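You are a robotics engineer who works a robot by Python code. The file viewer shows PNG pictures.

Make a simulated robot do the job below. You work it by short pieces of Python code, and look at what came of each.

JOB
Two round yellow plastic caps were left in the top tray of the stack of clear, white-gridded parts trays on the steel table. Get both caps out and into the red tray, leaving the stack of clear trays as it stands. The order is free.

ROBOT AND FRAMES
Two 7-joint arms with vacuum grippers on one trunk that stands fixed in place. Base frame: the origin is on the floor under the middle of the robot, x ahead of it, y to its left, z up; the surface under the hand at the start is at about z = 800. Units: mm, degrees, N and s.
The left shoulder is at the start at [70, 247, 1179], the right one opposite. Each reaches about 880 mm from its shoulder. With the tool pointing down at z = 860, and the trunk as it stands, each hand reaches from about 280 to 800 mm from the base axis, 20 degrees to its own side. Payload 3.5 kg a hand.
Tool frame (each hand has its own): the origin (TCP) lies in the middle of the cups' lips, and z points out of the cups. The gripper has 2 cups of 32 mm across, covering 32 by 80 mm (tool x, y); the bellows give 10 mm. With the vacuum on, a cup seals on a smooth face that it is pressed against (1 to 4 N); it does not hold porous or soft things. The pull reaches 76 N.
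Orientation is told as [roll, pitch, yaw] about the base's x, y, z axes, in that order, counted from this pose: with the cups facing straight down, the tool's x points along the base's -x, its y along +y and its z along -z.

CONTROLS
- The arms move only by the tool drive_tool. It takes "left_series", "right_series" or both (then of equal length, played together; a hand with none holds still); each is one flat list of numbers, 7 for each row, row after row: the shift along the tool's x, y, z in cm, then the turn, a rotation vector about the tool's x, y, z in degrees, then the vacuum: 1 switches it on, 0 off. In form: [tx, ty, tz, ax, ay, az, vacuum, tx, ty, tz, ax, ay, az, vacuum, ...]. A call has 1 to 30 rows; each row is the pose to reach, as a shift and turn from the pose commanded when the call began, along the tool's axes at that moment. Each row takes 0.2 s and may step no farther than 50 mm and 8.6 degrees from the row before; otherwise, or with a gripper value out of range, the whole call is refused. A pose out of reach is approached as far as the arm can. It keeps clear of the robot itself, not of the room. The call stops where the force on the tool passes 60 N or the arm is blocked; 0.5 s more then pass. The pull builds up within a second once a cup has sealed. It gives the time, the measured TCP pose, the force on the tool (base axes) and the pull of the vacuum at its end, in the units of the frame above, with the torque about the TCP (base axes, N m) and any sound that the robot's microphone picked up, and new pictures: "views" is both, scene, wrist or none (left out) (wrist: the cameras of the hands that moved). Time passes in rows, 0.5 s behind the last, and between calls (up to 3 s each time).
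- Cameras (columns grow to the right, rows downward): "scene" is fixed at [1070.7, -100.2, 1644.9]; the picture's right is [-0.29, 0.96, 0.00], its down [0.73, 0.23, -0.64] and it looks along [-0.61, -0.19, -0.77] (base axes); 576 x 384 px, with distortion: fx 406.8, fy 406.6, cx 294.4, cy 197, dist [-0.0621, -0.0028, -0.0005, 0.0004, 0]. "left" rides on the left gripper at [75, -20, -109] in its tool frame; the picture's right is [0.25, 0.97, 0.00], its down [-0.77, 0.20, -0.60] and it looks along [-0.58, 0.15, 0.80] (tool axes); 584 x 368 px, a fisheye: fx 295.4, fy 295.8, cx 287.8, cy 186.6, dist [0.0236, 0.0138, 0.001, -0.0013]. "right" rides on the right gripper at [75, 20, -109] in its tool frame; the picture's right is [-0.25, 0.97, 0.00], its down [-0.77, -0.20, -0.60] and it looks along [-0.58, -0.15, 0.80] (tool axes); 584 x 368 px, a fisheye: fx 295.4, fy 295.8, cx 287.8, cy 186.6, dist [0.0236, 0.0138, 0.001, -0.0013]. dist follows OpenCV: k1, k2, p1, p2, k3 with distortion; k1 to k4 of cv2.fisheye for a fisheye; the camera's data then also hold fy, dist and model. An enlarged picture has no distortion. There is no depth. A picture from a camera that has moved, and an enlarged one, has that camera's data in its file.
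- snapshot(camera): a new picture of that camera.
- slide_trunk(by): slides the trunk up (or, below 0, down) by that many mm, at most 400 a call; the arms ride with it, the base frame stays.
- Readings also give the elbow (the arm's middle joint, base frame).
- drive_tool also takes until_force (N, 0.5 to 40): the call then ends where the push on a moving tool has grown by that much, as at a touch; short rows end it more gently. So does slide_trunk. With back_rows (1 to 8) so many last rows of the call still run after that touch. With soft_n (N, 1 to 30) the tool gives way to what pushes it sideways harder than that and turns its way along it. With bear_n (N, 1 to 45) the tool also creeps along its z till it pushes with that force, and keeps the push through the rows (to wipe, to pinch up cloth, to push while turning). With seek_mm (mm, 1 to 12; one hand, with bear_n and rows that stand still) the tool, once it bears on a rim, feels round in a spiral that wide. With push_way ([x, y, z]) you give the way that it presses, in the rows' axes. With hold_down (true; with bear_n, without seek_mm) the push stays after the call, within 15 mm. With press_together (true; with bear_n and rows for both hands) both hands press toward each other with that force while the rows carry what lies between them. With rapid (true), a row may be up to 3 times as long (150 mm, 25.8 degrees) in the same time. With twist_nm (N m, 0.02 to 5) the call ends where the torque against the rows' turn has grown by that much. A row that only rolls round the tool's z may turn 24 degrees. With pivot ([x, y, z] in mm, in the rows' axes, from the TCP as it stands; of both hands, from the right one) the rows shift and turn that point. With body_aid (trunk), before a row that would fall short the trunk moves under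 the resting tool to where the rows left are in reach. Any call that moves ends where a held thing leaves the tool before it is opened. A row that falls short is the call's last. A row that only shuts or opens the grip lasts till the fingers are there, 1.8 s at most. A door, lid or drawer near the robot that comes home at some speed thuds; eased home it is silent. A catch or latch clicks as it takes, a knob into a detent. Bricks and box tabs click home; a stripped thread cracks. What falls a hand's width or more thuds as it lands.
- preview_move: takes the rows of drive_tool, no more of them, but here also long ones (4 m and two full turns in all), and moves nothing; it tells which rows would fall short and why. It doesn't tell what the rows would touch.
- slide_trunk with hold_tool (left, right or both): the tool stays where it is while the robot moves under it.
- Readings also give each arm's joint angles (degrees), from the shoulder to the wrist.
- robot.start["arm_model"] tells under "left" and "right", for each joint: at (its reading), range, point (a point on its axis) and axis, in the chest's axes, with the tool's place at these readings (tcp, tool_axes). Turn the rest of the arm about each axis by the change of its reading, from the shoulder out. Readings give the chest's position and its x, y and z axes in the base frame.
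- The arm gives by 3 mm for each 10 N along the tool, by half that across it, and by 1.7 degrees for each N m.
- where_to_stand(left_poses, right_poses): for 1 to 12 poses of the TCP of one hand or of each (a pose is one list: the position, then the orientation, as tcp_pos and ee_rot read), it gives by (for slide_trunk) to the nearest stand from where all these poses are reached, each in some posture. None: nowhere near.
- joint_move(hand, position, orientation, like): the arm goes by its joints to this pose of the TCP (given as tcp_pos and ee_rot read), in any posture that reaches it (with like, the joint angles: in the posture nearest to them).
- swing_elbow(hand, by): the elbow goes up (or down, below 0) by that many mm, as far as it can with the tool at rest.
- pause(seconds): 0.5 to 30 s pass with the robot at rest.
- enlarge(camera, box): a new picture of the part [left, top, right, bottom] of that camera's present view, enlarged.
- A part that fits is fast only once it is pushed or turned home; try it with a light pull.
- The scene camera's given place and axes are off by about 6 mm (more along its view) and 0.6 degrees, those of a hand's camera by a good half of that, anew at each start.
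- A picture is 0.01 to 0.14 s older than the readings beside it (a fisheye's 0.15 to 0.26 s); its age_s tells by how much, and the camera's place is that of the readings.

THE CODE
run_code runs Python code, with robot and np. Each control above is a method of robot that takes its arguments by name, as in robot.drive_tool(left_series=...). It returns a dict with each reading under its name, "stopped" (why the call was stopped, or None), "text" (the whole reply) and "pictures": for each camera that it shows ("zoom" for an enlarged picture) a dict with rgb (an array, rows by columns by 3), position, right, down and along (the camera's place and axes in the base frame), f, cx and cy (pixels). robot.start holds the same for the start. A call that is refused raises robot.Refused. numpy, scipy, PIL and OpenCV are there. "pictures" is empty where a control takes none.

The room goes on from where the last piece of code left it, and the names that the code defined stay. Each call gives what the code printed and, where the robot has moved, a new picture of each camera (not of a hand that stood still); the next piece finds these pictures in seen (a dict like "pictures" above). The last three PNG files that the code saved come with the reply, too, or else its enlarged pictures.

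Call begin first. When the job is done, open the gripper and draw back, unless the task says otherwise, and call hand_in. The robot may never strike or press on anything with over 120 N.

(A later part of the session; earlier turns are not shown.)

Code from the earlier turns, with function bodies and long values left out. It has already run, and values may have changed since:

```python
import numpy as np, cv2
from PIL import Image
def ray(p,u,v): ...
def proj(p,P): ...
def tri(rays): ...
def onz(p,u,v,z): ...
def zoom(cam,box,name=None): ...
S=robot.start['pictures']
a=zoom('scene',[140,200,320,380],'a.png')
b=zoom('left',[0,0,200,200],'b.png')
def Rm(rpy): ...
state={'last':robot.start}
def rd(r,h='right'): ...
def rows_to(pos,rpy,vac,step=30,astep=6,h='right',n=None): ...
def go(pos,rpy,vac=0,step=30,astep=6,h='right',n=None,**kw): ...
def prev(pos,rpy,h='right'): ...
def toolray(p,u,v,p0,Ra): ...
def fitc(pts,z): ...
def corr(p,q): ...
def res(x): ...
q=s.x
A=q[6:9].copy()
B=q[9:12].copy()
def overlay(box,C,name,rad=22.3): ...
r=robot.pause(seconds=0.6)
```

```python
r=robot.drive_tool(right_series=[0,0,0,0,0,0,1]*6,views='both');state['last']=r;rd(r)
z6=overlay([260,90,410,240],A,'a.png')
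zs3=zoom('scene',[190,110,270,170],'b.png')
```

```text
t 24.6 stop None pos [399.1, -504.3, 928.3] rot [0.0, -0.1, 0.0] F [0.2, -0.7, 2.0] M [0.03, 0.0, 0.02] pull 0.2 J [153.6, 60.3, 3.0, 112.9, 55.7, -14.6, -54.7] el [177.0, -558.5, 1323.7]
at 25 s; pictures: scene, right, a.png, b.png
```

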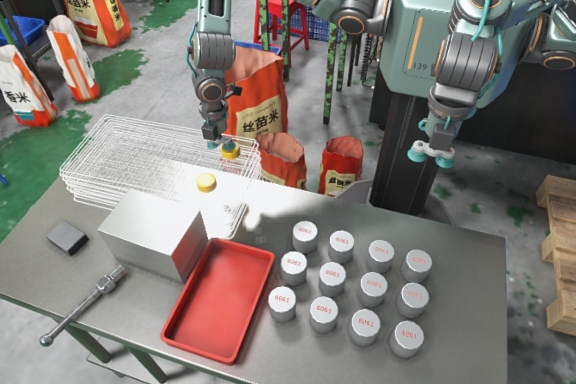

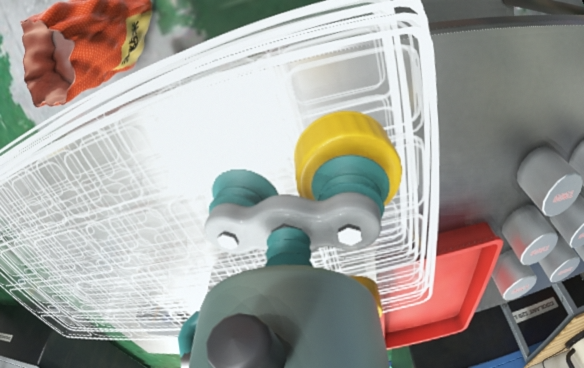

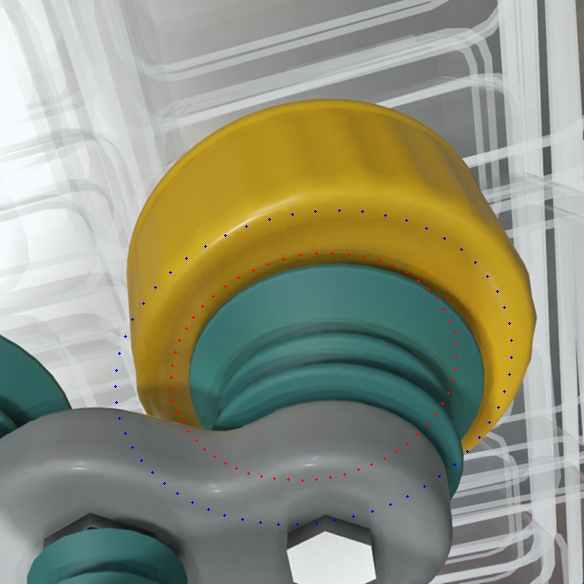

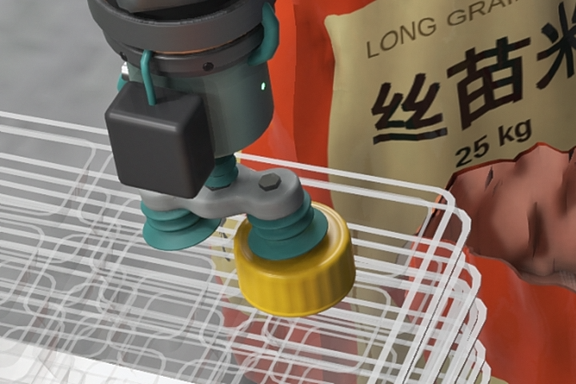

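```python
rows=[]
for i in range(1,9): rows+=[0,0,0,i*1.0,0,0,1]
rows+=rows[-7:]*3
r=robot.drive_tool(right_series=rows,pivot=[0,24,-9],views='both');state['last']=r;rd(r)
z6=zoom('right',[190,90,410,280],'a.png')
zs3=zoom('scene',[190,110,270,170],'b.png')
```

```text
t 26.9 stop None pos [401.3, -505.1, 931.5] rot [-6.2, 0.1, -0.2] F [-0.2, -0.3, 0.3] M [1.04, -0.04, -0.03] pull 38.3 J [151.3, 56.7, 4.3, 115.4, 56.5, -9.9, -50.4] el [191.4, -544.9, 1336.9]
at 27 s; pictures: scene, right, a.png, b.png
```

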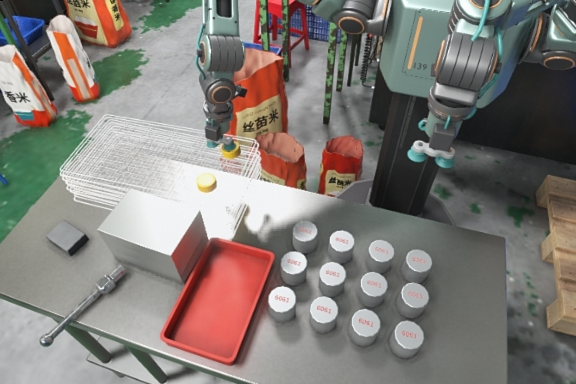

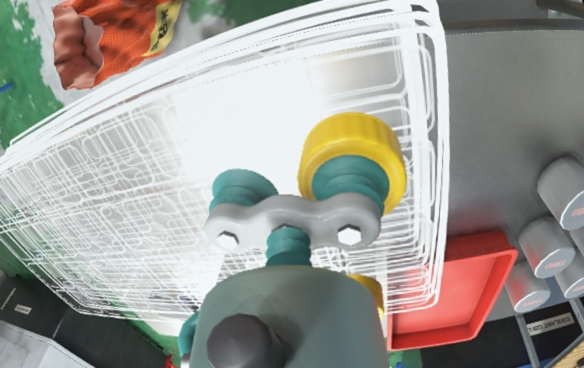

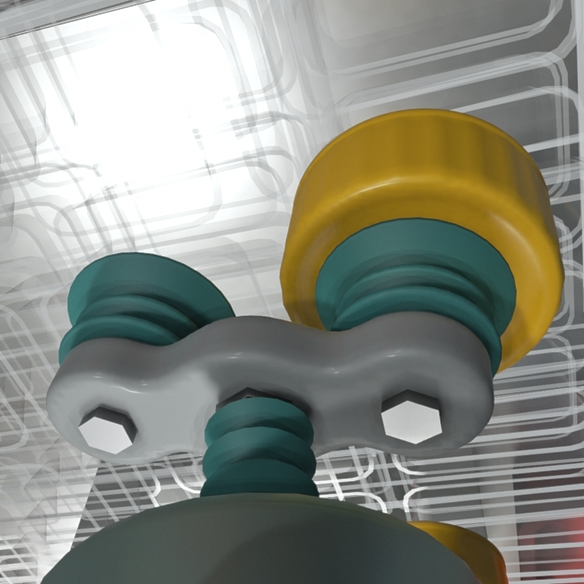

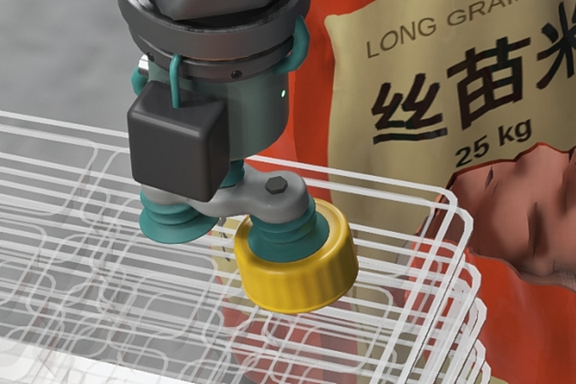

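```python
r=go([401.3,-505.1,950],None,vac=1,step=4)
r=go([401.3,-505.1,1010],None,vac=1,step=12,views='both')
zs3=zoom('scene',[150,70,300,220],'b.png')
```

```text
t 28.3 stop None pos [400.6, -503.5, 949.5] rot [-7.6, 0.4, -0.1] F [0.0, 0.2, 0.0] M [1.06, -0.01, -0.02] pull 38.2 J [153.4, 54.8, 4.3, 116.2, 58.3, -11.3, -49.5] el [193.1, -537.4, 1350.8]
t 30.1 stop None pos [401.4, -505.2, 1011.3] rot [-7.8, 0.3, -0.1] F [-0.4, -0.3, -0.7] M [1.0, 0.01, -0.01] pull 38.0 J [162.4, 53.0, 5.0, 116.1, 64.9, -18.3, -51.6] el [165.8, -530.2, 1375.4]
at 30 s; pictures: scene, right, b.png
```

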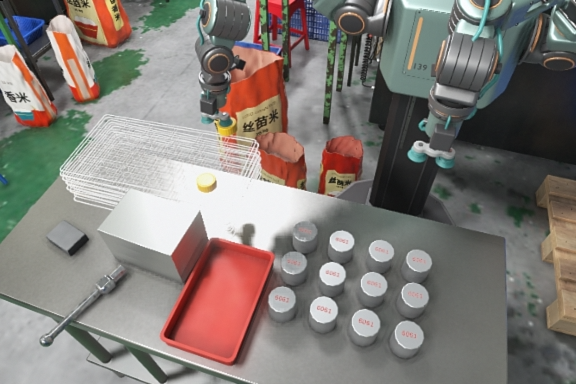

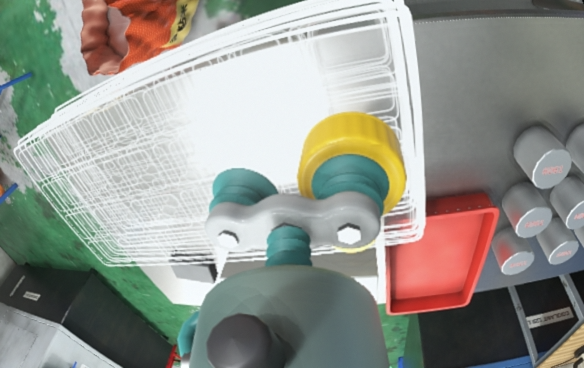

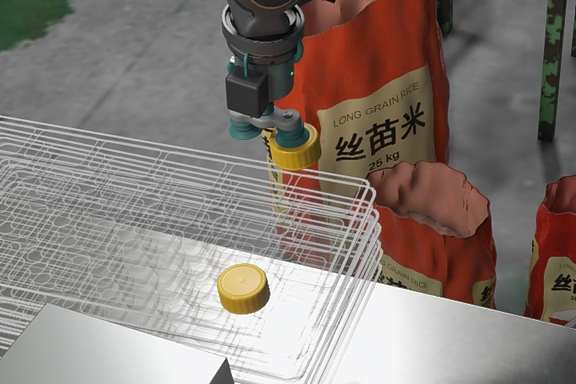

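```python
for pa,pb in [((252,80),(204,252)),((382,113),(401,295)),((296,345),(438,513)),((143,291),(299,492))]:
    P,e=tri([ray(a,*pa),ray(b,*pb)]);print(P.round(),np.round(e,1))
for pa,pb in [((169,117),(38,243))]:
    P,e=tri([ray(a,229,22),ray(b,*pb)]);print('box',P.round(),np.round(e,1))
    P,e=tri([ray(a,169,117),ray(b,130,412)]);print('box',P.round(),np.round(e,1))
r=go([520,-410,1015],[-10,0,0],vac=1,step=25)
r=go([690,-385,1000],[-10,0,0],vac=1,step=25,views='both')
prev([740,-385,825],[-10,0,0])
```

```text
[ 607. -451.  836.] [0.1 0.1]
[ 602. -296.  832.] [0.6 0.6]
[ 863. -292.  831.] [2.6 2.6]
[ 863. -447.  840.] [0.1 0.1]
box [ 597. -467.  926.] [0.8 0.8]
box [ 723. -472.  927.] [1.3 1.3]
t 32.1 stop None pos [518.8, -409.2, 1013.6] rot [-9.9, -0.1, 0.1] F [0.3, -0.8, -0.3] M [1.08, 0.01, 0.0] pull 37.8 J [140.2, 33.9, 22.0, 101.9, 57.9, -26.3, -39.2] el [285.7, -435.4, 1390.9]
t 34.1 stop None pos [690.9, -386.1, 1001.7] rot [-10.0, 0.0, 0.0] F [0.0, -0.3, 0.2] M [1.05, -0.04, 0.01] pull 37.6 J [114.4, 10.8, 15.0, 49.1, 52.3, -53.4, -49.8] el [400.8, -304.3, 1297.6]
right hand would fall short: row 5 (row 5: the arm is stretched; short by 9.0 mm and 0.0 degrees; the last pose is in reach with the trunk moved by -50.0 mm; with body_aid the robot looks for a place from which the rows are in reach)
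at 34 s; pictures: scene, right
```

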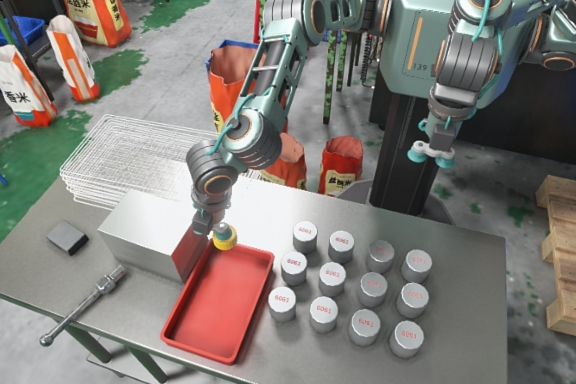

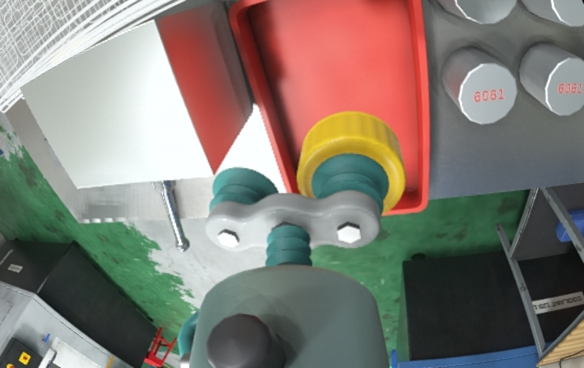

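```python
prev([715,-378,812],[-10,0,0])
r=go([715,-378,960],[-10,0,0],vac=1,step=20)
r=go([715,-378,865],[-10,0,0],vac=1,step=15,views='both')
zs3=zoom('scene',[160,200,310,350],'b.png')
```

```text
every row is in reach
t 35.2 stop None pos [716.1, -377.6, 958.3] rot [-10.0, 0.1, -0.1] F [-0.1, -0.4, -0.1] M [1.05, 0.03, 0.0] pull 38.1 J [104.1, 7.1, 12.0, 35.0, 50.2, -58.8, -49.9] el [421.4, -284.7, 1235.3]
t 37.0 stop None pos [714.3, -380.3, 865.0] rot [-10.0, 0.0, -0.1] F [0.7, 0.1, -0.4] M [1.03, -0.01, -0.02] pull 37.7 J [94.2, 7.7, 13.6, 30.9, 43.9, -53.8, -44.9] el [424.7, -285.1, 1175.3]
at 37 s; pictures: scene, right, b.png
```

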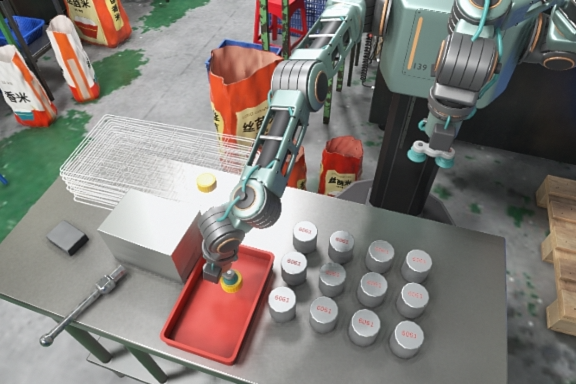

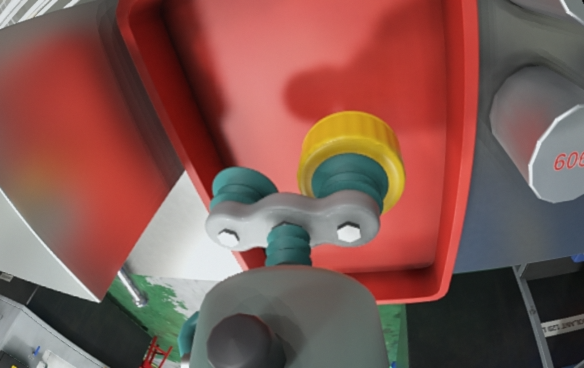

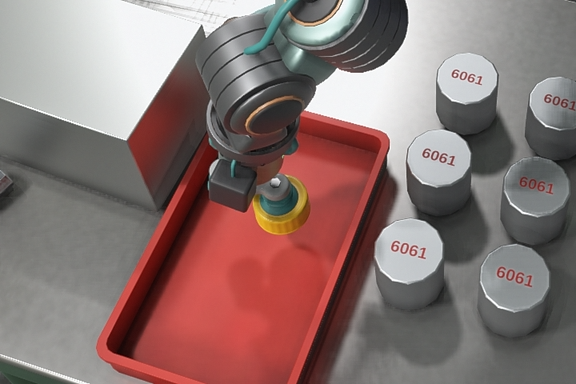

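```python
r=go([714,-379,840],[-10,0,0],vac=1,step=5,until_force=3)
r=go([714,-379,808],[-10,0,0],vac=1,step=1.5,until_force=2.5,views='both')
r=robot.pause(seconds=0.5);state['last']=r;rd(r)
zs3=zoom('scene',[190,250,270,330],'b.png')
```

```text
t 38.6 stop None pos [713.1, -377.2, 840.7] rot [-10.0, 0.1, 0.0] F [-0.3, -0.1, 0.1] M [0.99, 0.01, -0.04] pull 38.3 J [90.9, 7.3, 12.9, 28.4, 41.6, -53.8, -43.0] el [426.2, -286.9, 1156.2]
t 41.7 stop stopped in row 13 (right hand): the force on the tool changed by as much as was asked; the commanded pose now lies on the row's line, as far along as the tool got pos [714.0, -377.8, 825.2] rot [-10.0, 0.1, -0.1] F [-0.1, 0.3, -0.2] M [1.03, -0.01, -0.02] pull 37.5 J [87.9, 6.7, 10.9, 24.8, 38.7, -55.5, -40.8] el [425.0, -282.2, 1132.0]
t 42.2 stop None pos [713.5, -378.8, 825.4] rot [-10.0, 0.0, -0.1] F [0.8, -0.4, 0.5] M [1.02, 0.0, 0.04] pull 38.1 J [88.2, 6.9, 11.4, 25.4, 39.1, -54.9, -41.2] el [423.9, -282.9, 1134.7]
at 42 s; pictures: scene, right, b.png
```

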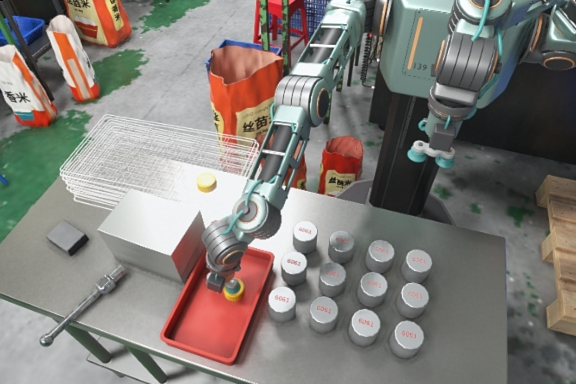

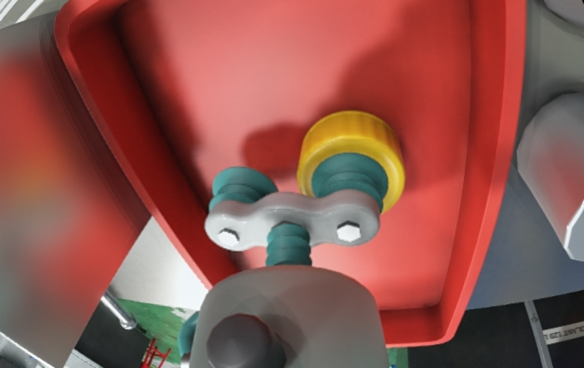

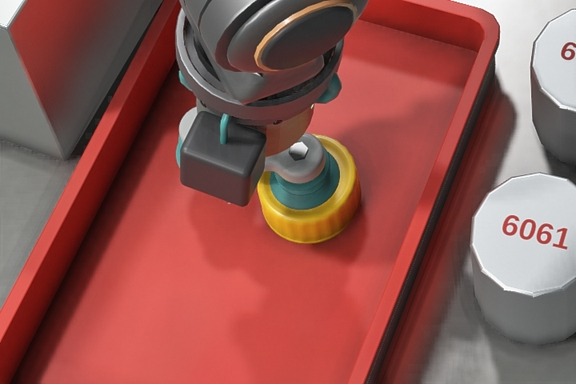

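```python
r=go([713.5,-378.8,817],[-10,0,0],vac=1,step=0.5,until_force=3,views='both')
r=robot.pause(seconds=0.5);state['last']=r;rd(r)
zs3=zoom('scene',[190,250,270,330],'b.png')
```

```text
t 43.8 stop stopped in row 5 (right hand): the force on the tool changed by as much as was asked; the commanded pose now lies on the row's line, as far along as the tool got pos [713.9, -378.3, 825.2] rot [-10.0, 0.1, 0.0] F [0.8, 0.0, -0.2] M [1.06, 0.02, -0.06] pull 37.6 J [88.0, 6.7, 11.0, 25.0, 38.7, -55.4, -40.9] el [420.9, -283.2, 1137.0]
t 44.3 stop None pos [714.0, -378.3, 825.2] rot [-10.0, 0.1, 0.0] F [0.0, -0.2, 0.6] M [1.03, 0.04, 0.02] pull 38.1 J [88.0, 6.7, 11.0, 25.0, 38.7, -55.4, -40.9] el [420.9, -283.2, 1137.0]
at 44 s; pictures: scene, b.png
```

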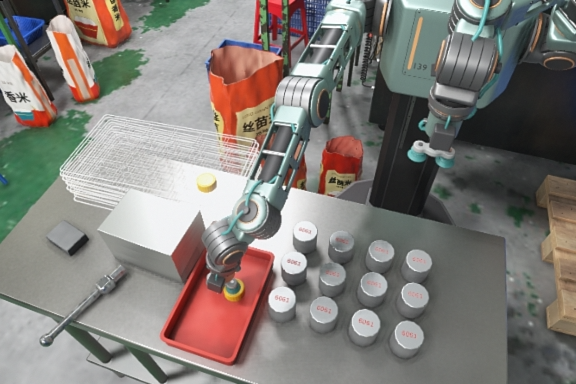

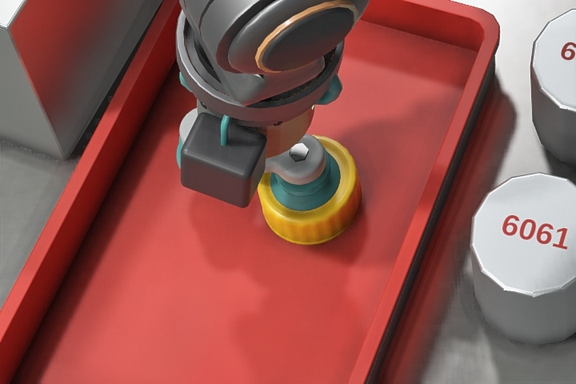

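```python
r=robot.drive_tool(right_series=[0,0,0,0,0,0,0]*4);state['last']=r;rd(r)
p=np.array(r['right_tcp_pos'])
r=go(p+[0,0,20],None,vac=0,step=4)
r=go([705,-378,920],[-10,0,0],vac=0,step=20,views='both')
zs3=zoom('scene',[160,200,310,350],'b.png')
```

```text
t 45.8 stop None pos [714.4, -379.3, 824.9] rot [-10.0, 0.1, 0.0] F [0.2, 0.0, 1.6] M [0.05, 0.0, -0.03] pull 0.0 J [88.2, 6.9, 11.3, 25.4, 38.8, -55.1, -41.0] el [424.2, -283.9, 1136.5]
t 47.2 stop None pos [714.2, -379.2, 844.0] rot [-10.0, 0.0, 0.0] F [0.4, -0.2, -0.1] M [-0.01, -0.02, 0.04] pull 0.0 J [91.5, 7.4, 12.4, 29.0, 40.9, -54.0, -42.4] el [426.0, -285.5, 1154.3]
t 48.4 stop None pos [703.8, -377.9, 921.3] rot [-10.1, -0.3, 0.1] F [-0.7, 0.7, 0.5] M [0.0, -0.03, 0.01] pull 0.1 J [104.6, 9.9, 15.9, 43.4, 46.9, -50.2, -45.4] el [418.6, -296.9, 1240.3]
at 48 s; pictures: scene, right, b.png
```

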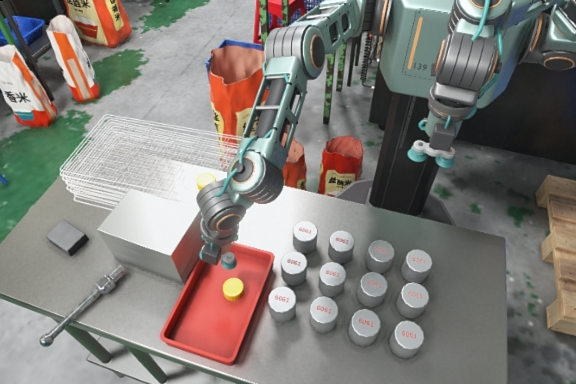

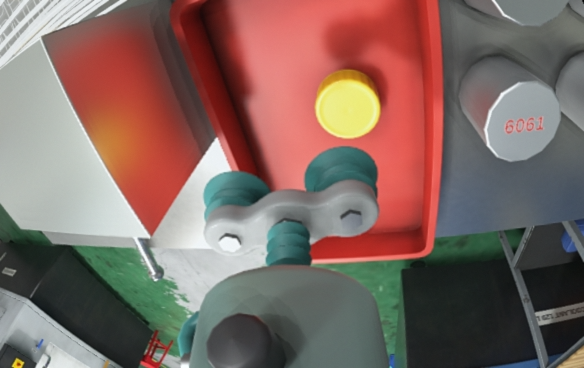

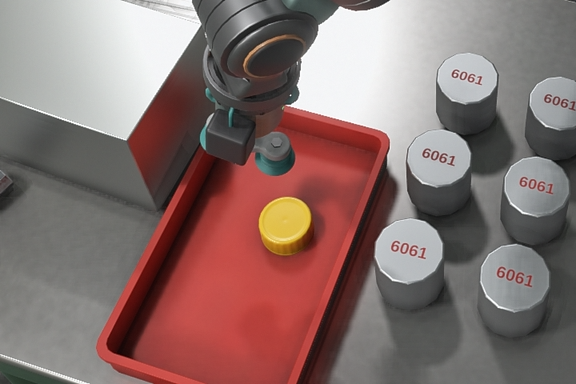

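```python
rpy=[-7,0,0]
TB=B+[0,-1.0,0]-Rm(rpy)@np.array([0,24,-9]);print(TB)
r=go([690,-385,1010],rpy,step=25)
r=go([TB[0],TB[1],1010],rpy,step=30)
r=go(TB+[0,0,28],rpy,step=12,views='both')
def overlay2(box,C,name,rad=22.3):
    z=zoom('right',box);zz=corr(z,q);im=z['rgb'].copy()
    L=state['last'];p0=np.array(L['right_tcp_pos']);Ra=Rm(L['right_ee_rot'])
    th=np.linspace(0,2*np.pi,60)
    for u,v in proj(zz,C+np.stack([rad*np.cos(th),rad*np.sin(th),0*th],1)): cv2.circle(im,(int(u),int(v)),1,(0,0,255),-1)
    c=p0+Ra@np.array([0,24,-9]);c[2]=C[2]
    for u,v in proj(zz,c+np.stack([16*np.cos(th),16*np.sin(th),0*th],1)): cv2.circle(im,(int(u),int(v)),1,(255,0,0),-1)
    Image.fromarray(im).save(name);return zz
z7=overlay2([260,60,410,210],B,'a.png')
zs3=zoom('scene',[165,145,245,205],'b.png')
```

```text
[ 519.65785166 -515.87786756  935.05211076]
t 49.6 stop None pos [691.2, -383.8, 1010.3] rot [-6.9, 0.1, 0.1] F [0.8, 0.0, -0.4] M [-0.02, 0.0, 0.0] pull 0.0 J [115.6, 11.5, 14.1, 49.4, 49.2, -56.4, -48.4] el [398.7, -312.2, 1304.1]
t 51.7 stop None pos [518.9, -516.3, 1008.9] rot [-7.0, 0.1, 0.2] F [0.1, -0.6, 1.1] M [-0.02, 0.02, 0.01] pull 0.1 J [141.2, 40.4, 11.7, 90.5, 55.2, -30.4, -56.0] el [267.8, -471.9, 1373.4]
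t 53.0 stop None pos [520.3, -518.7, 963.9] rot [-7.0, 0.2, -0.4] F [-1.4, 0.4, 0.3] M [0.03, 0.0, -0.02] pull 0.0 J [135.8, 41.6, 12.3, 90.6, 51.6, -26.5, -53.5] el [284.1, -476.9, 1353.5]
at 53 s; pictures: scene, right, a.png, b.png
```

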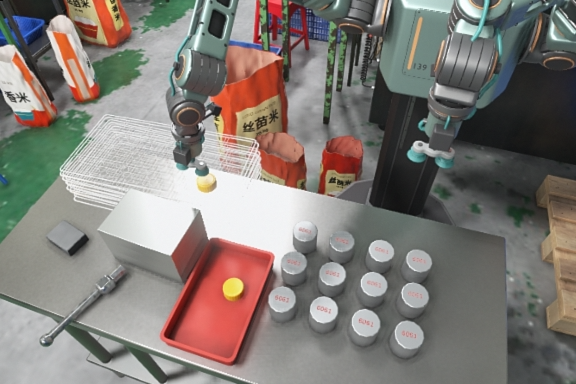

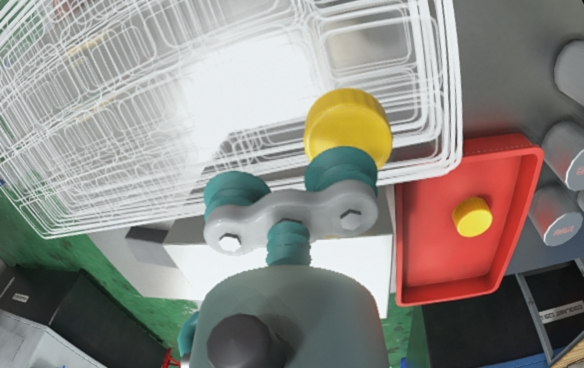

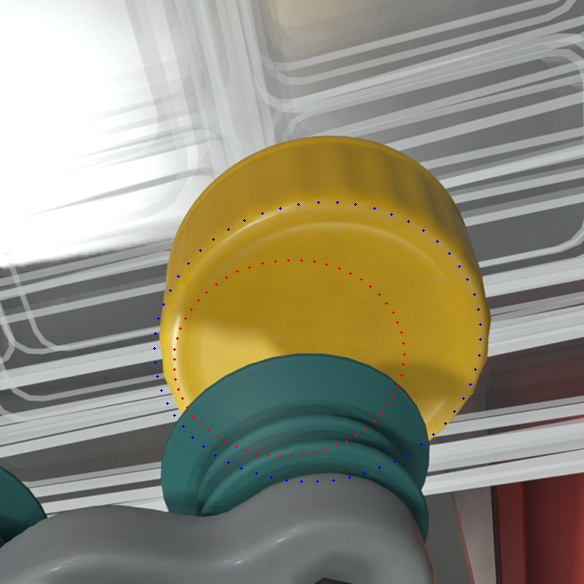

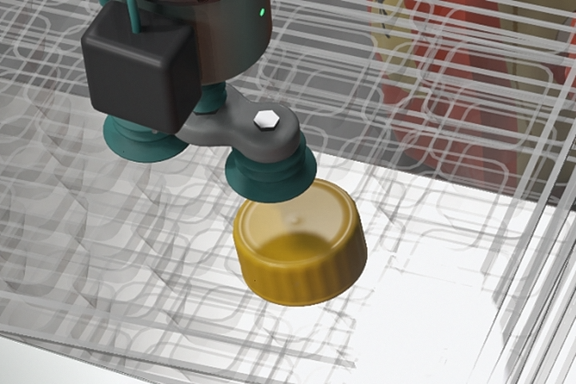

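```python
r=robot.pause(seconds=0.5);state['last']=r;rd(r)
TB=np.array([519.5,-515.3,935.0])
r=go(TB+[0,0,12],rpy,step=4)
r=go(TB+[0,0,4],rpy,step=2,views='both')
z7=overlay2([260,90,410,240],B,'a.png')
zs3=zoom('scene',[165,145,245,205],'b.png')
```

```text
t 53.5 stop None pos [520.2, -518.6, 964.0] rot [-7.0, 0.1, -0.4] F [-0.6, 0.3, -0.1] M [0.0, -0.02, 0.01] pull 0.1 J [135.8, 41.6, 12.3, 90.6, 51.6, -26.5, -53.5] el [284.1, -476.9, 1353.5]
t 54.9 stop None pos [518.7, -513.5, 945.9] rot [-6.8, -0.2, 0.3] F [-0.2, -0.1, 0.0] M [0.0, -0.01, 0.04] pull 0.1 J [134.0, 42.3, 12.7, 91.4, 49.7, -24.4, -52.7] el [286.4, -478.2, 1343.7]
t 56.0 stop None pos [521.3, -515.8, 939.1] rot [-7.5, 0.2, -0.4] F [0.7, 0.6, 0.2] M [0.03, -0.02, 0.0] pull 0.1 J [132.5, 41.8, 12.8, 90.6, 49.4, -24.1, -52.1] el [290.0, -479.2, 1337.3]
at 56 s; pictures: scene, right, a.png, b.png
```

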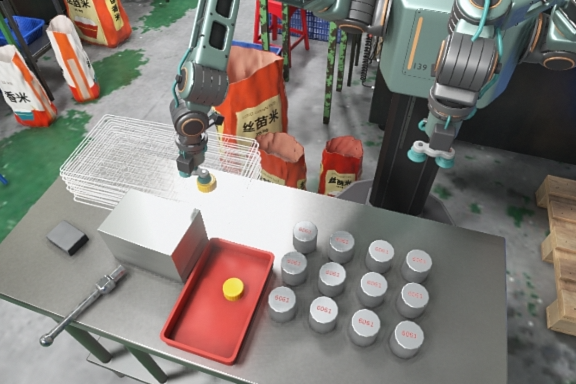

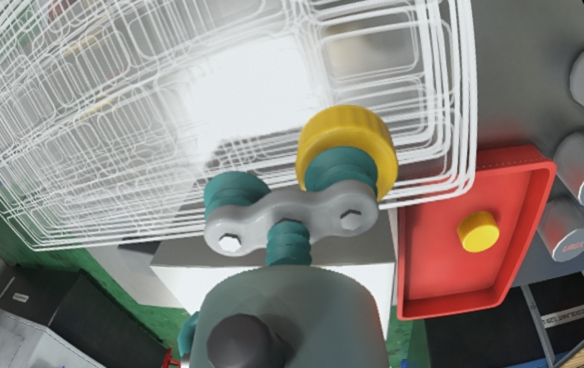

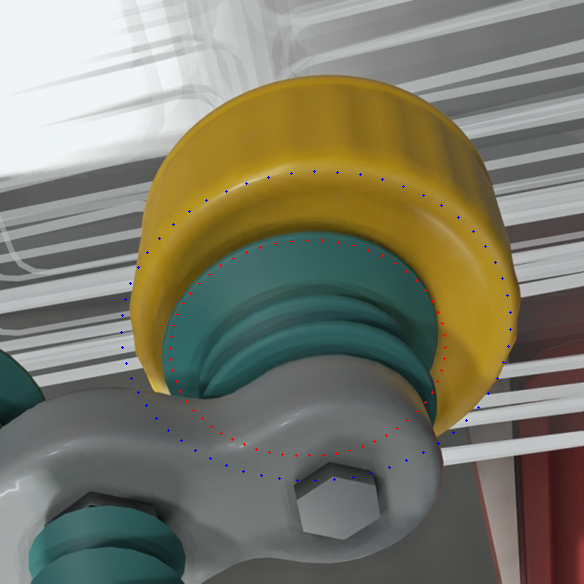

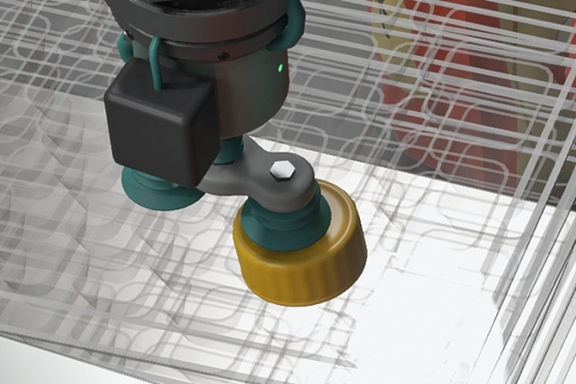

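```python
p=np.array(state['last']['right_tcp_pos'])
r=go(p+[-1.3,0.8,-1],None,n=2)
p=np.array(r['right_tcp_pos'])
r=go(p+[0,0,-9],None,vac=1,step=0.6,until_force=2.2)
r=robot.drive_tool(right_series=[0,0,0,0,0,0,1]*5,views='both');state['last']=r;rd(r)
z7=zoom('right',[190,90,410,280],'a.png')
zs3=zoom('scene',[165,145,245,205],'b.png')
```

```text
t 56.5 stop None pos [520.1, -514.6, 937.6] rot [-7.5, 0.2, -0.4] F [-0.2, 0.5, -0.5] M [0.0, 0.02, 0.0] pull 0.0 J [132.6, 41.9, 12.8, 91.0, 49.4, -23.8, -52.0] el [286.3, -478.6, 1338.3]
t 58.1 stop stopped in row 5 (right hand): the force on the tool changed by as much as was asked; the commanded pose now lies on the row's line, as far along as the tool got pos [520.4, -515.5, 936.8] rot [-5.6, 0.1, -0.2] F [0.2, 0.5, 0.5] M [0.74, -0.05, 0.05] pull 37.1 J [132.7, 42.8, 12.8, 90.4, 48.7, -25.2, -52.9] el [287.8, -484.8, 1337.9]
t 59.3 stop None pos [520.0, -515.4, 937.0] rot [-6.1, 0.0, 0.0] F [0.2, -0.8, 0.3] M [0.77, 0.01, 0.02] pull 38.2 J [132.8, 42.7, 12.8, 90.8, 48.8, -24.7, -52.8] el [286.2, -486.8, 1337.0]
at 59 s; pictures: scene, right, a.png, b.png
```

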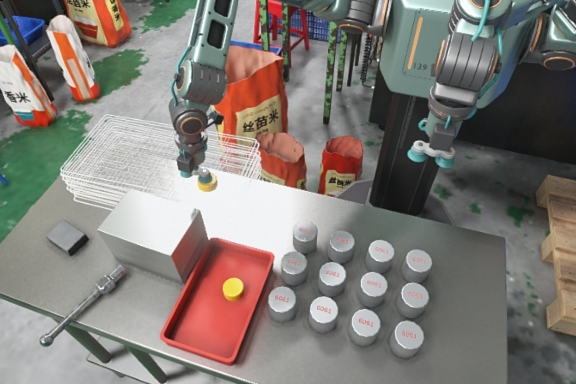

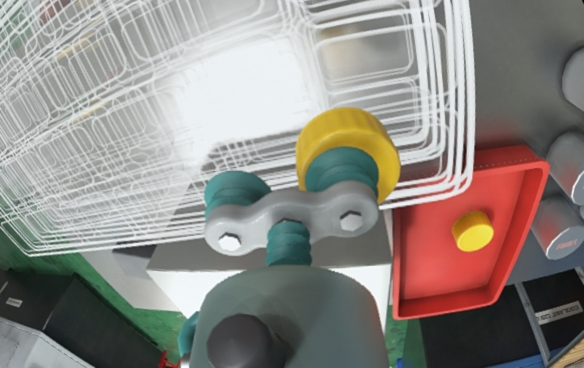

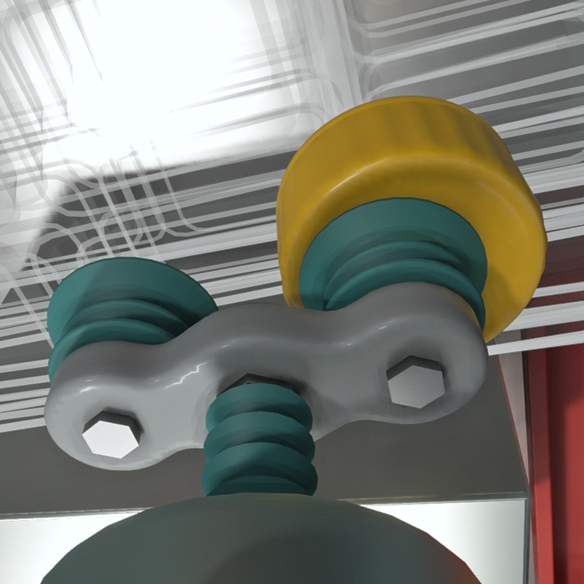

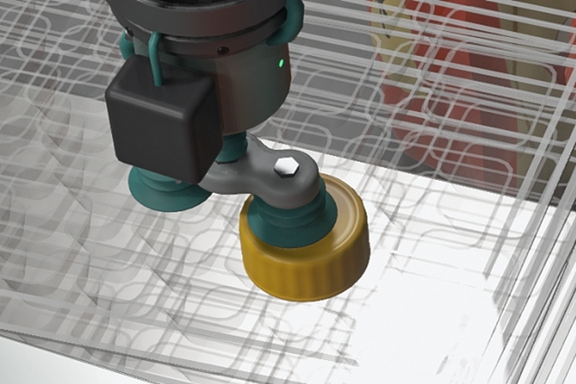

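```python
p=np.array(state['last']['right_tcp_pos'])
r=go(p+[0,0,16],None,vac=1,step=4)
r=go(p+[0,0,75],None,vac=1,step=12)
r=go([640,-385,1005],[0,0,0],vac=1,step=20,views='both')
zs4=zoom('scene',[40,90,300,263],'b.png')
im0=S['scene']['rgb'][90:263,40:300];im1=r['pictures']['scene']['rgb'][90:263,40:300]
g0=cv2.cvtColor(im0,cv2.COLOR_RGB2GRAY);g1=cv2.cvtColor(im1,cv2.COLOR_RGB2GRAY)
Image.fromarray(cv2.resize(np.dstack([g0,g1,g1]),None,fx=4,fy=4,interpolation=cv2.INTER_CUBIC)).save('a.png')
```

```text
t 60.7 stop None pos [518.9, -513.2, 954.9] rot [-7.5, 0.0, -0.3] F [0.4, 0.1, 0.0] M [0.72, -0.04, 0.06] pull 37.3 J [135.0, 41.6, 12.2, 91.6, 50.3, -25.0, -52.4] el [282.5, -478.0, 1351.0]
t 62.2 stop None pos [519.7, -515.1, 1011.4] rot [-7.5, 0.0, -0.2] F [0.2, -0.2, 0.0] M [0.75, -0.01, 0.03] pull 37.5 J [141.5, 39.4, 10.5, 90.7, 53.9, -30.8, -55.0] el [268.5, -466.4, 1377.6]
t 64.5 stop None pos [640.5, -385.4, 1004.1] rot [0.2, -0.3, 0.2] F [0.3, 0.8, 0.0] M [0.73, -0.02, 0.05] pull 37.5 J [124.1, 23.6, 22.5, 69.0, 48.7, -46.3, -46.1] el [361.6, -379.0, 1342.6]
at 64 s; pictures: scene, right, b.png, a.png
```

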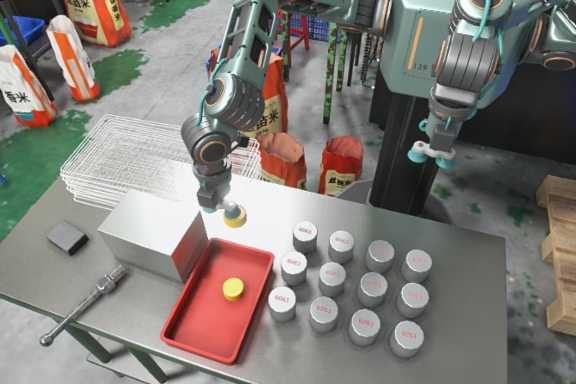

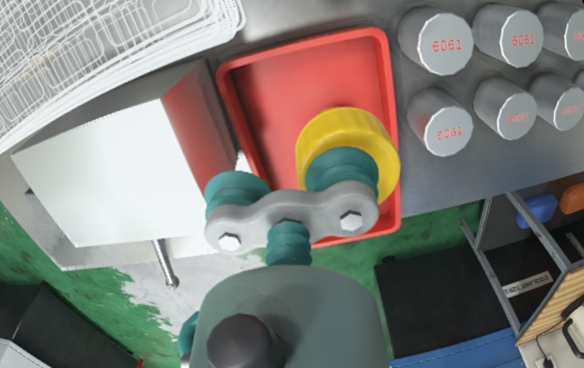

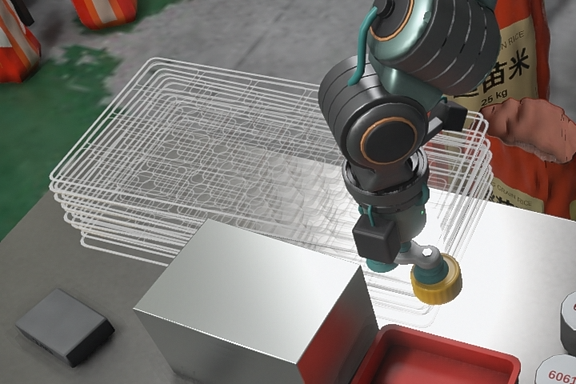

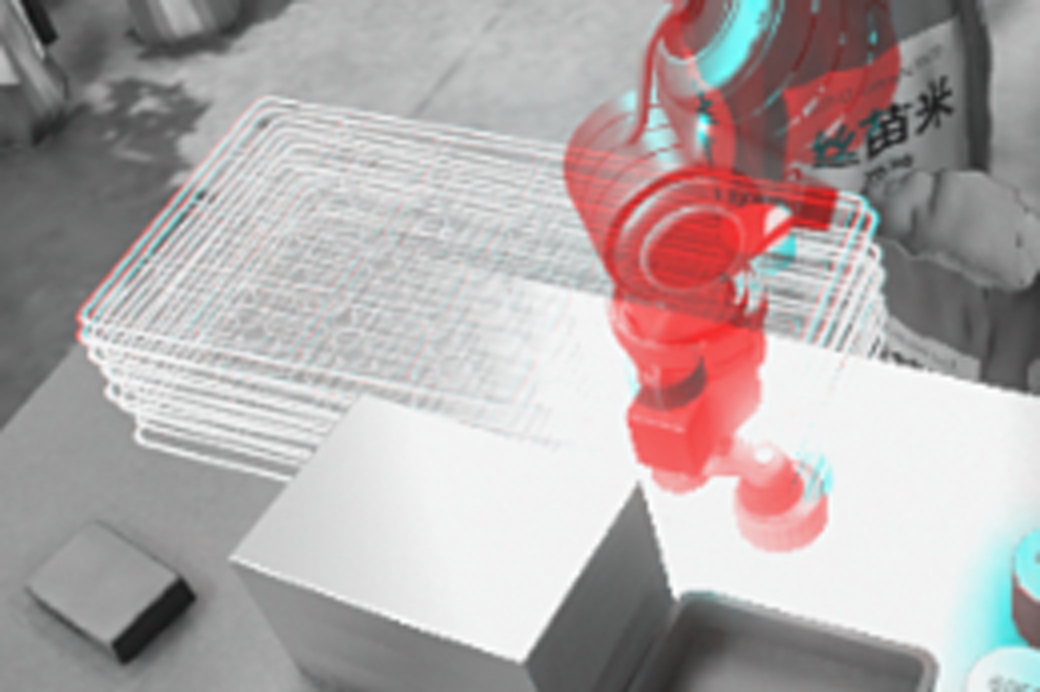

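```python
rp=[0,0,-15]
r=go([651,-374,980],rp,vac=1,step=15,astep=4)
r=go([651,-374,870],rp,vac=1,step=12,views='both')
zs3=zoom('scene',[160,180,310,330],'b.png')
```

```text
t 65.8 stop None pos [651.0, -375.0, 980.9] rot [-0.1, 0.3, -15.4] F [-0.1, -0.4, -0.6] M [0.68, -0.24, 0.02] pull 37.7 J [119.1, 22.5, 26.4, 64.7, 51.8, -45.0, -32.2] el [373.8, -371.4, 1316.2]
t 68.2 stop None pos [651.7, -374.7, 867.6] rot [-0.1, 0.1, -14.8] F [0.4, -0.3, 0.2] M [0.68, -0.21, 0.02] pull 38.0 J [105.6, 24.2, 31.2, 61.3, 47.0, -35.8, -31.4] el [398.3, -378.8, 1243.5]
at 68 s; pictures: scene, right, b.png
```

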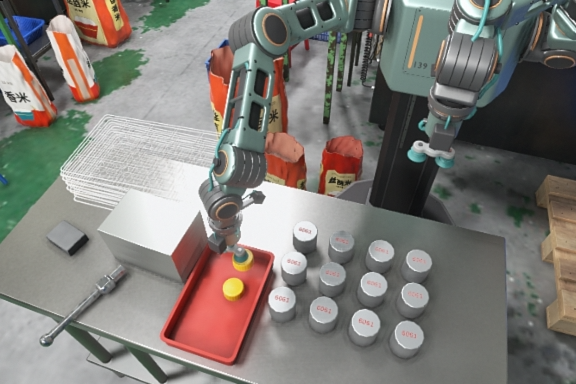

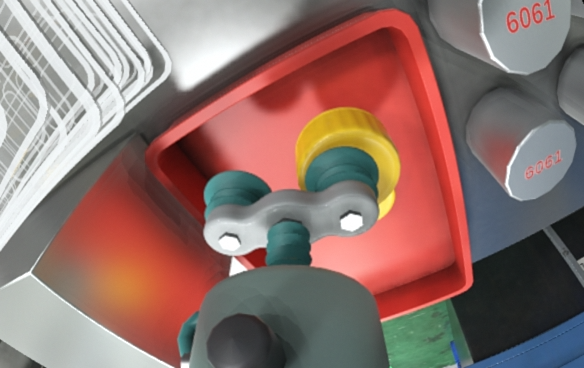

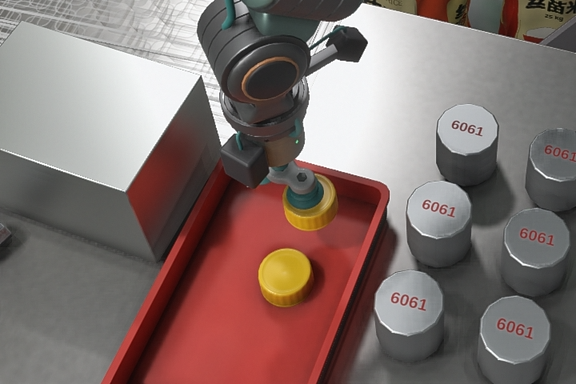

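```python
r=go([651,-374.5,840],rp,vac=1,step=5,until_force=3)
r=go([651,-374.5,816],rp,vac=1,step=1.0,until_force=2.5,views='both')
r=robot.pause(seconds=0.5);state['last']=r;rd(r)
zs3=zoom('scene',[200,230,280,310],'b.png')
```

```text
t 69.8 stop None pos [650.4, -373.3, 840.8] rot [-0.1, 0.1, -14.8] F [0.5, 0.2, -0.2] M [0.68, -0.23, 0.02] pull 37.8 J [102.4, 23.9, 31.3, 59.9, 45.0, -34.6, -30.7] el [401.7, -378.7, 1227.4]
t 74.0 stop stopped in row 19 (right hand): the force on the tool changed by as much as was asked; the commanded pose now lies on the row's line, as far along as the tool got pos [650.9, -374.1, 826.7] rot [0.2, -0.1, -15.2] F [-0.4, 0.0, -1.1] M [0.69, -0.21, 0.0] pull 37.8 J [100.3, 23.7, 31.3, 58.4, 43.5, -34.1, -30.3] el [402.5, -377.2, 1214.5]
t 74.5 stop None pos [650.9, -374.0, 826.7] rot [0.2, -0.1, -15.2] F [-0.4, 1.0, 0.9] M [0.69, -0.18, -0.03] pull 38.0 J [100.3, 23.7, 31.3, 58.4, 43.5, -34.1, -30.3] el [402.5, -377.2, 1214.5]
at 75 s; pictures: scene, right, b.png
```

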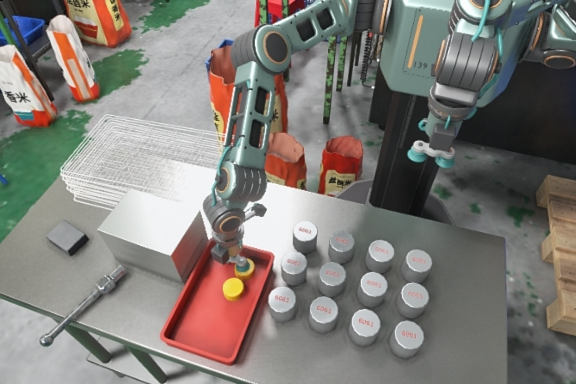

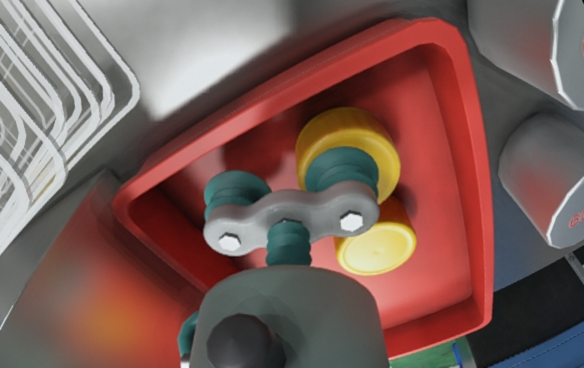

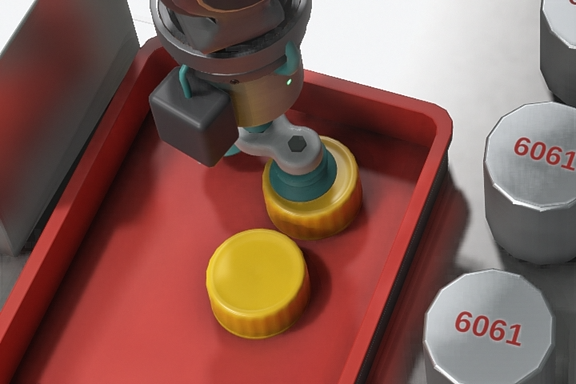

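```python
r=robot.drive_tool(right_series=[0,0,0,0,0,0,0]*4);state['last']=r;rd(r)
p=np.array(r['right_tcp_pos'])
r=go(p+[0,0,20],None,vac=0,step=4)
r=go([648,-372,1020],rp,vac=0,step=20)
zz=zoom('right',[180,10,460,290],'c.png')
r=go([420,-330,1130],[0,0,0],vac=0,step=30,views='both')
zs3=zoom('scene',[140,200,320,380],'b.png')
im0=S['scene']['rgb'][90:384,0:520];im1=r['pictures']['scene']['rgb'][90:384,0:520]
g0=cv2.cvtColor(im0,cv2.COLOR_RGB2GRAY);g1=cv2.cvtColor(im1,cv2.COLOR_RGB2GRAY)
Image.fromarray(cv2.resize(np.dstack([g0,g1,g1]),None,fx=2.2,fy=2.2,interpolation=cv2.INTER_CUBIC)).save('a.png')
```

```text
t 75.7 stop None pos [650.5, -376.1, 824.2] rot [0.2, -0.1, -15.2] F [0.6, -0.4, 0.4] M [0.01, -0.02, 0.0] pull 0.0 J [100.3, 23.8, 31.2, 58.4, 43.5, -34.1, -30.3] el [403.0, -378.0, 1215.0]
t 77.2 stop None pos [650.2, -374.4, 845.4] rot [0.2, -0.1, -15.1] F [-0.5, -0.4, 0.0] M [-0.04, 0.0, 0.05] pull 0.0 J [103.0, 24.2, 31.0, 60.5, 44.6, -34.5, -30.3] el [399.3, -377.5, 1230.0]
t 79.4 stop None pos [648.9, -372.3, 1020.2] rot [0.2, -0.1, -15.2] F [-0.8, -0.2, -1.2] M [0.01, 0.01, -0.01] pull 0.1 J [122.9, 22.2, 26.2, 65.4, 54.3, -47.2, -33.6] el [367.5, -371.0, 1339.6]
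t 81.7 stop None pos [419.6, -330.3, 1129.4] rot [-0.2, 0.4, 0.2] F [0.5, -0.6, 0.4] M [0.0, 0.01, -0.02] pull 0.0 J [160.2, 41.8, 33.9, 120.5, 67.7, -39.9, -28.7] el [188.7, -472.1, 1432.8]
at 82 s; pictures: scene, right, c.png, b.png, a.png
```

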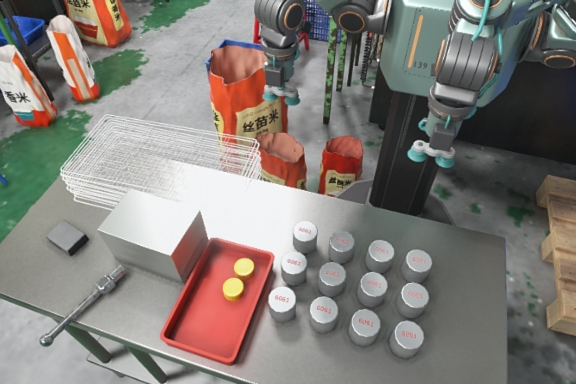

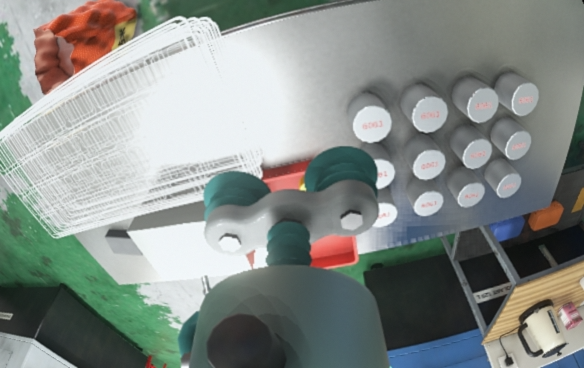

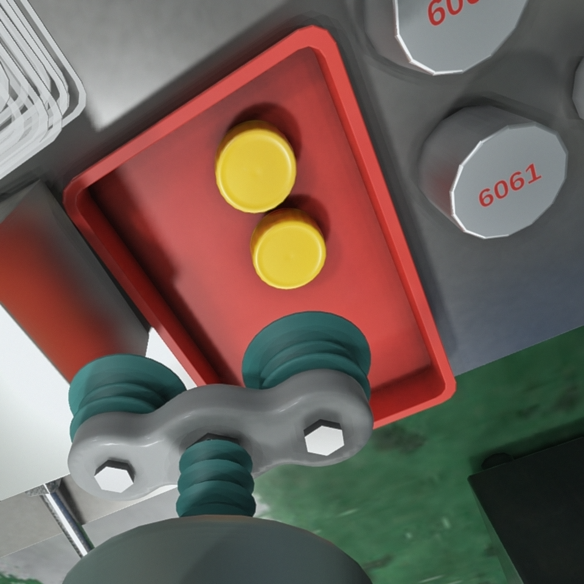

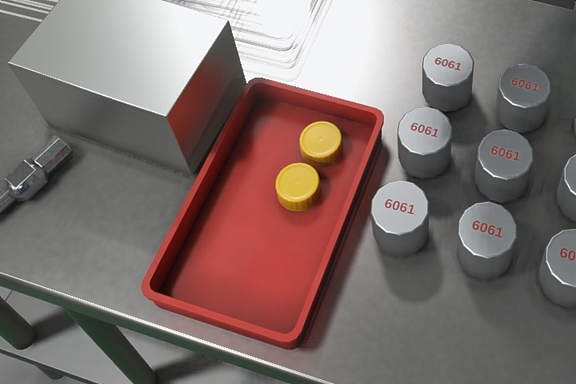

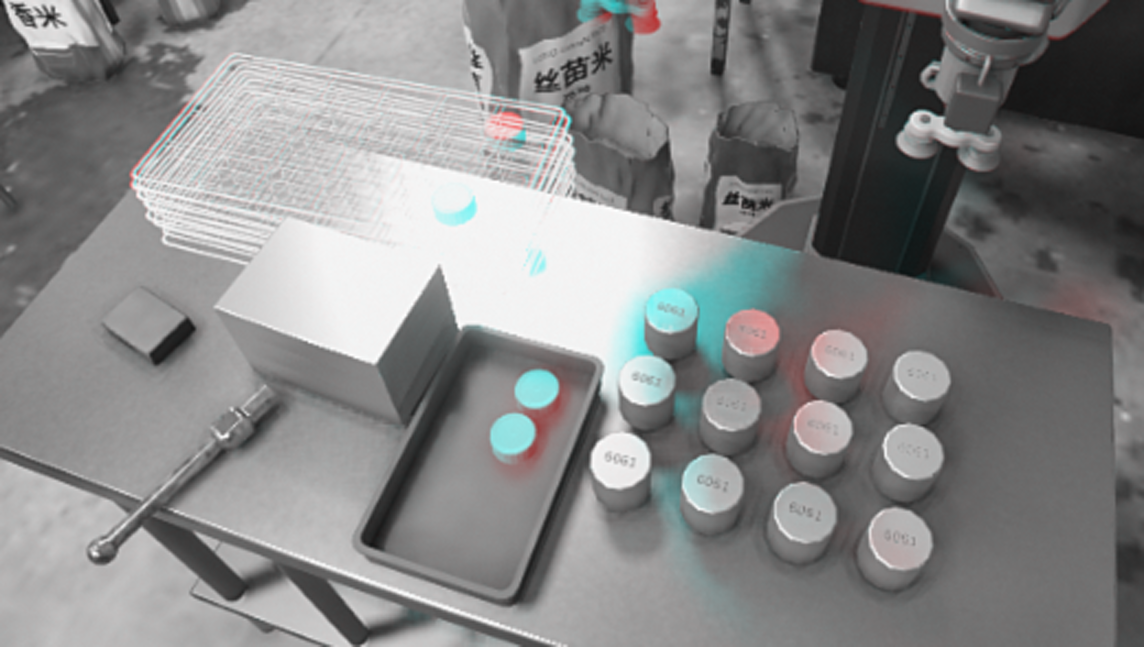

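Request:
hand_in()

```text
Handed in.
```

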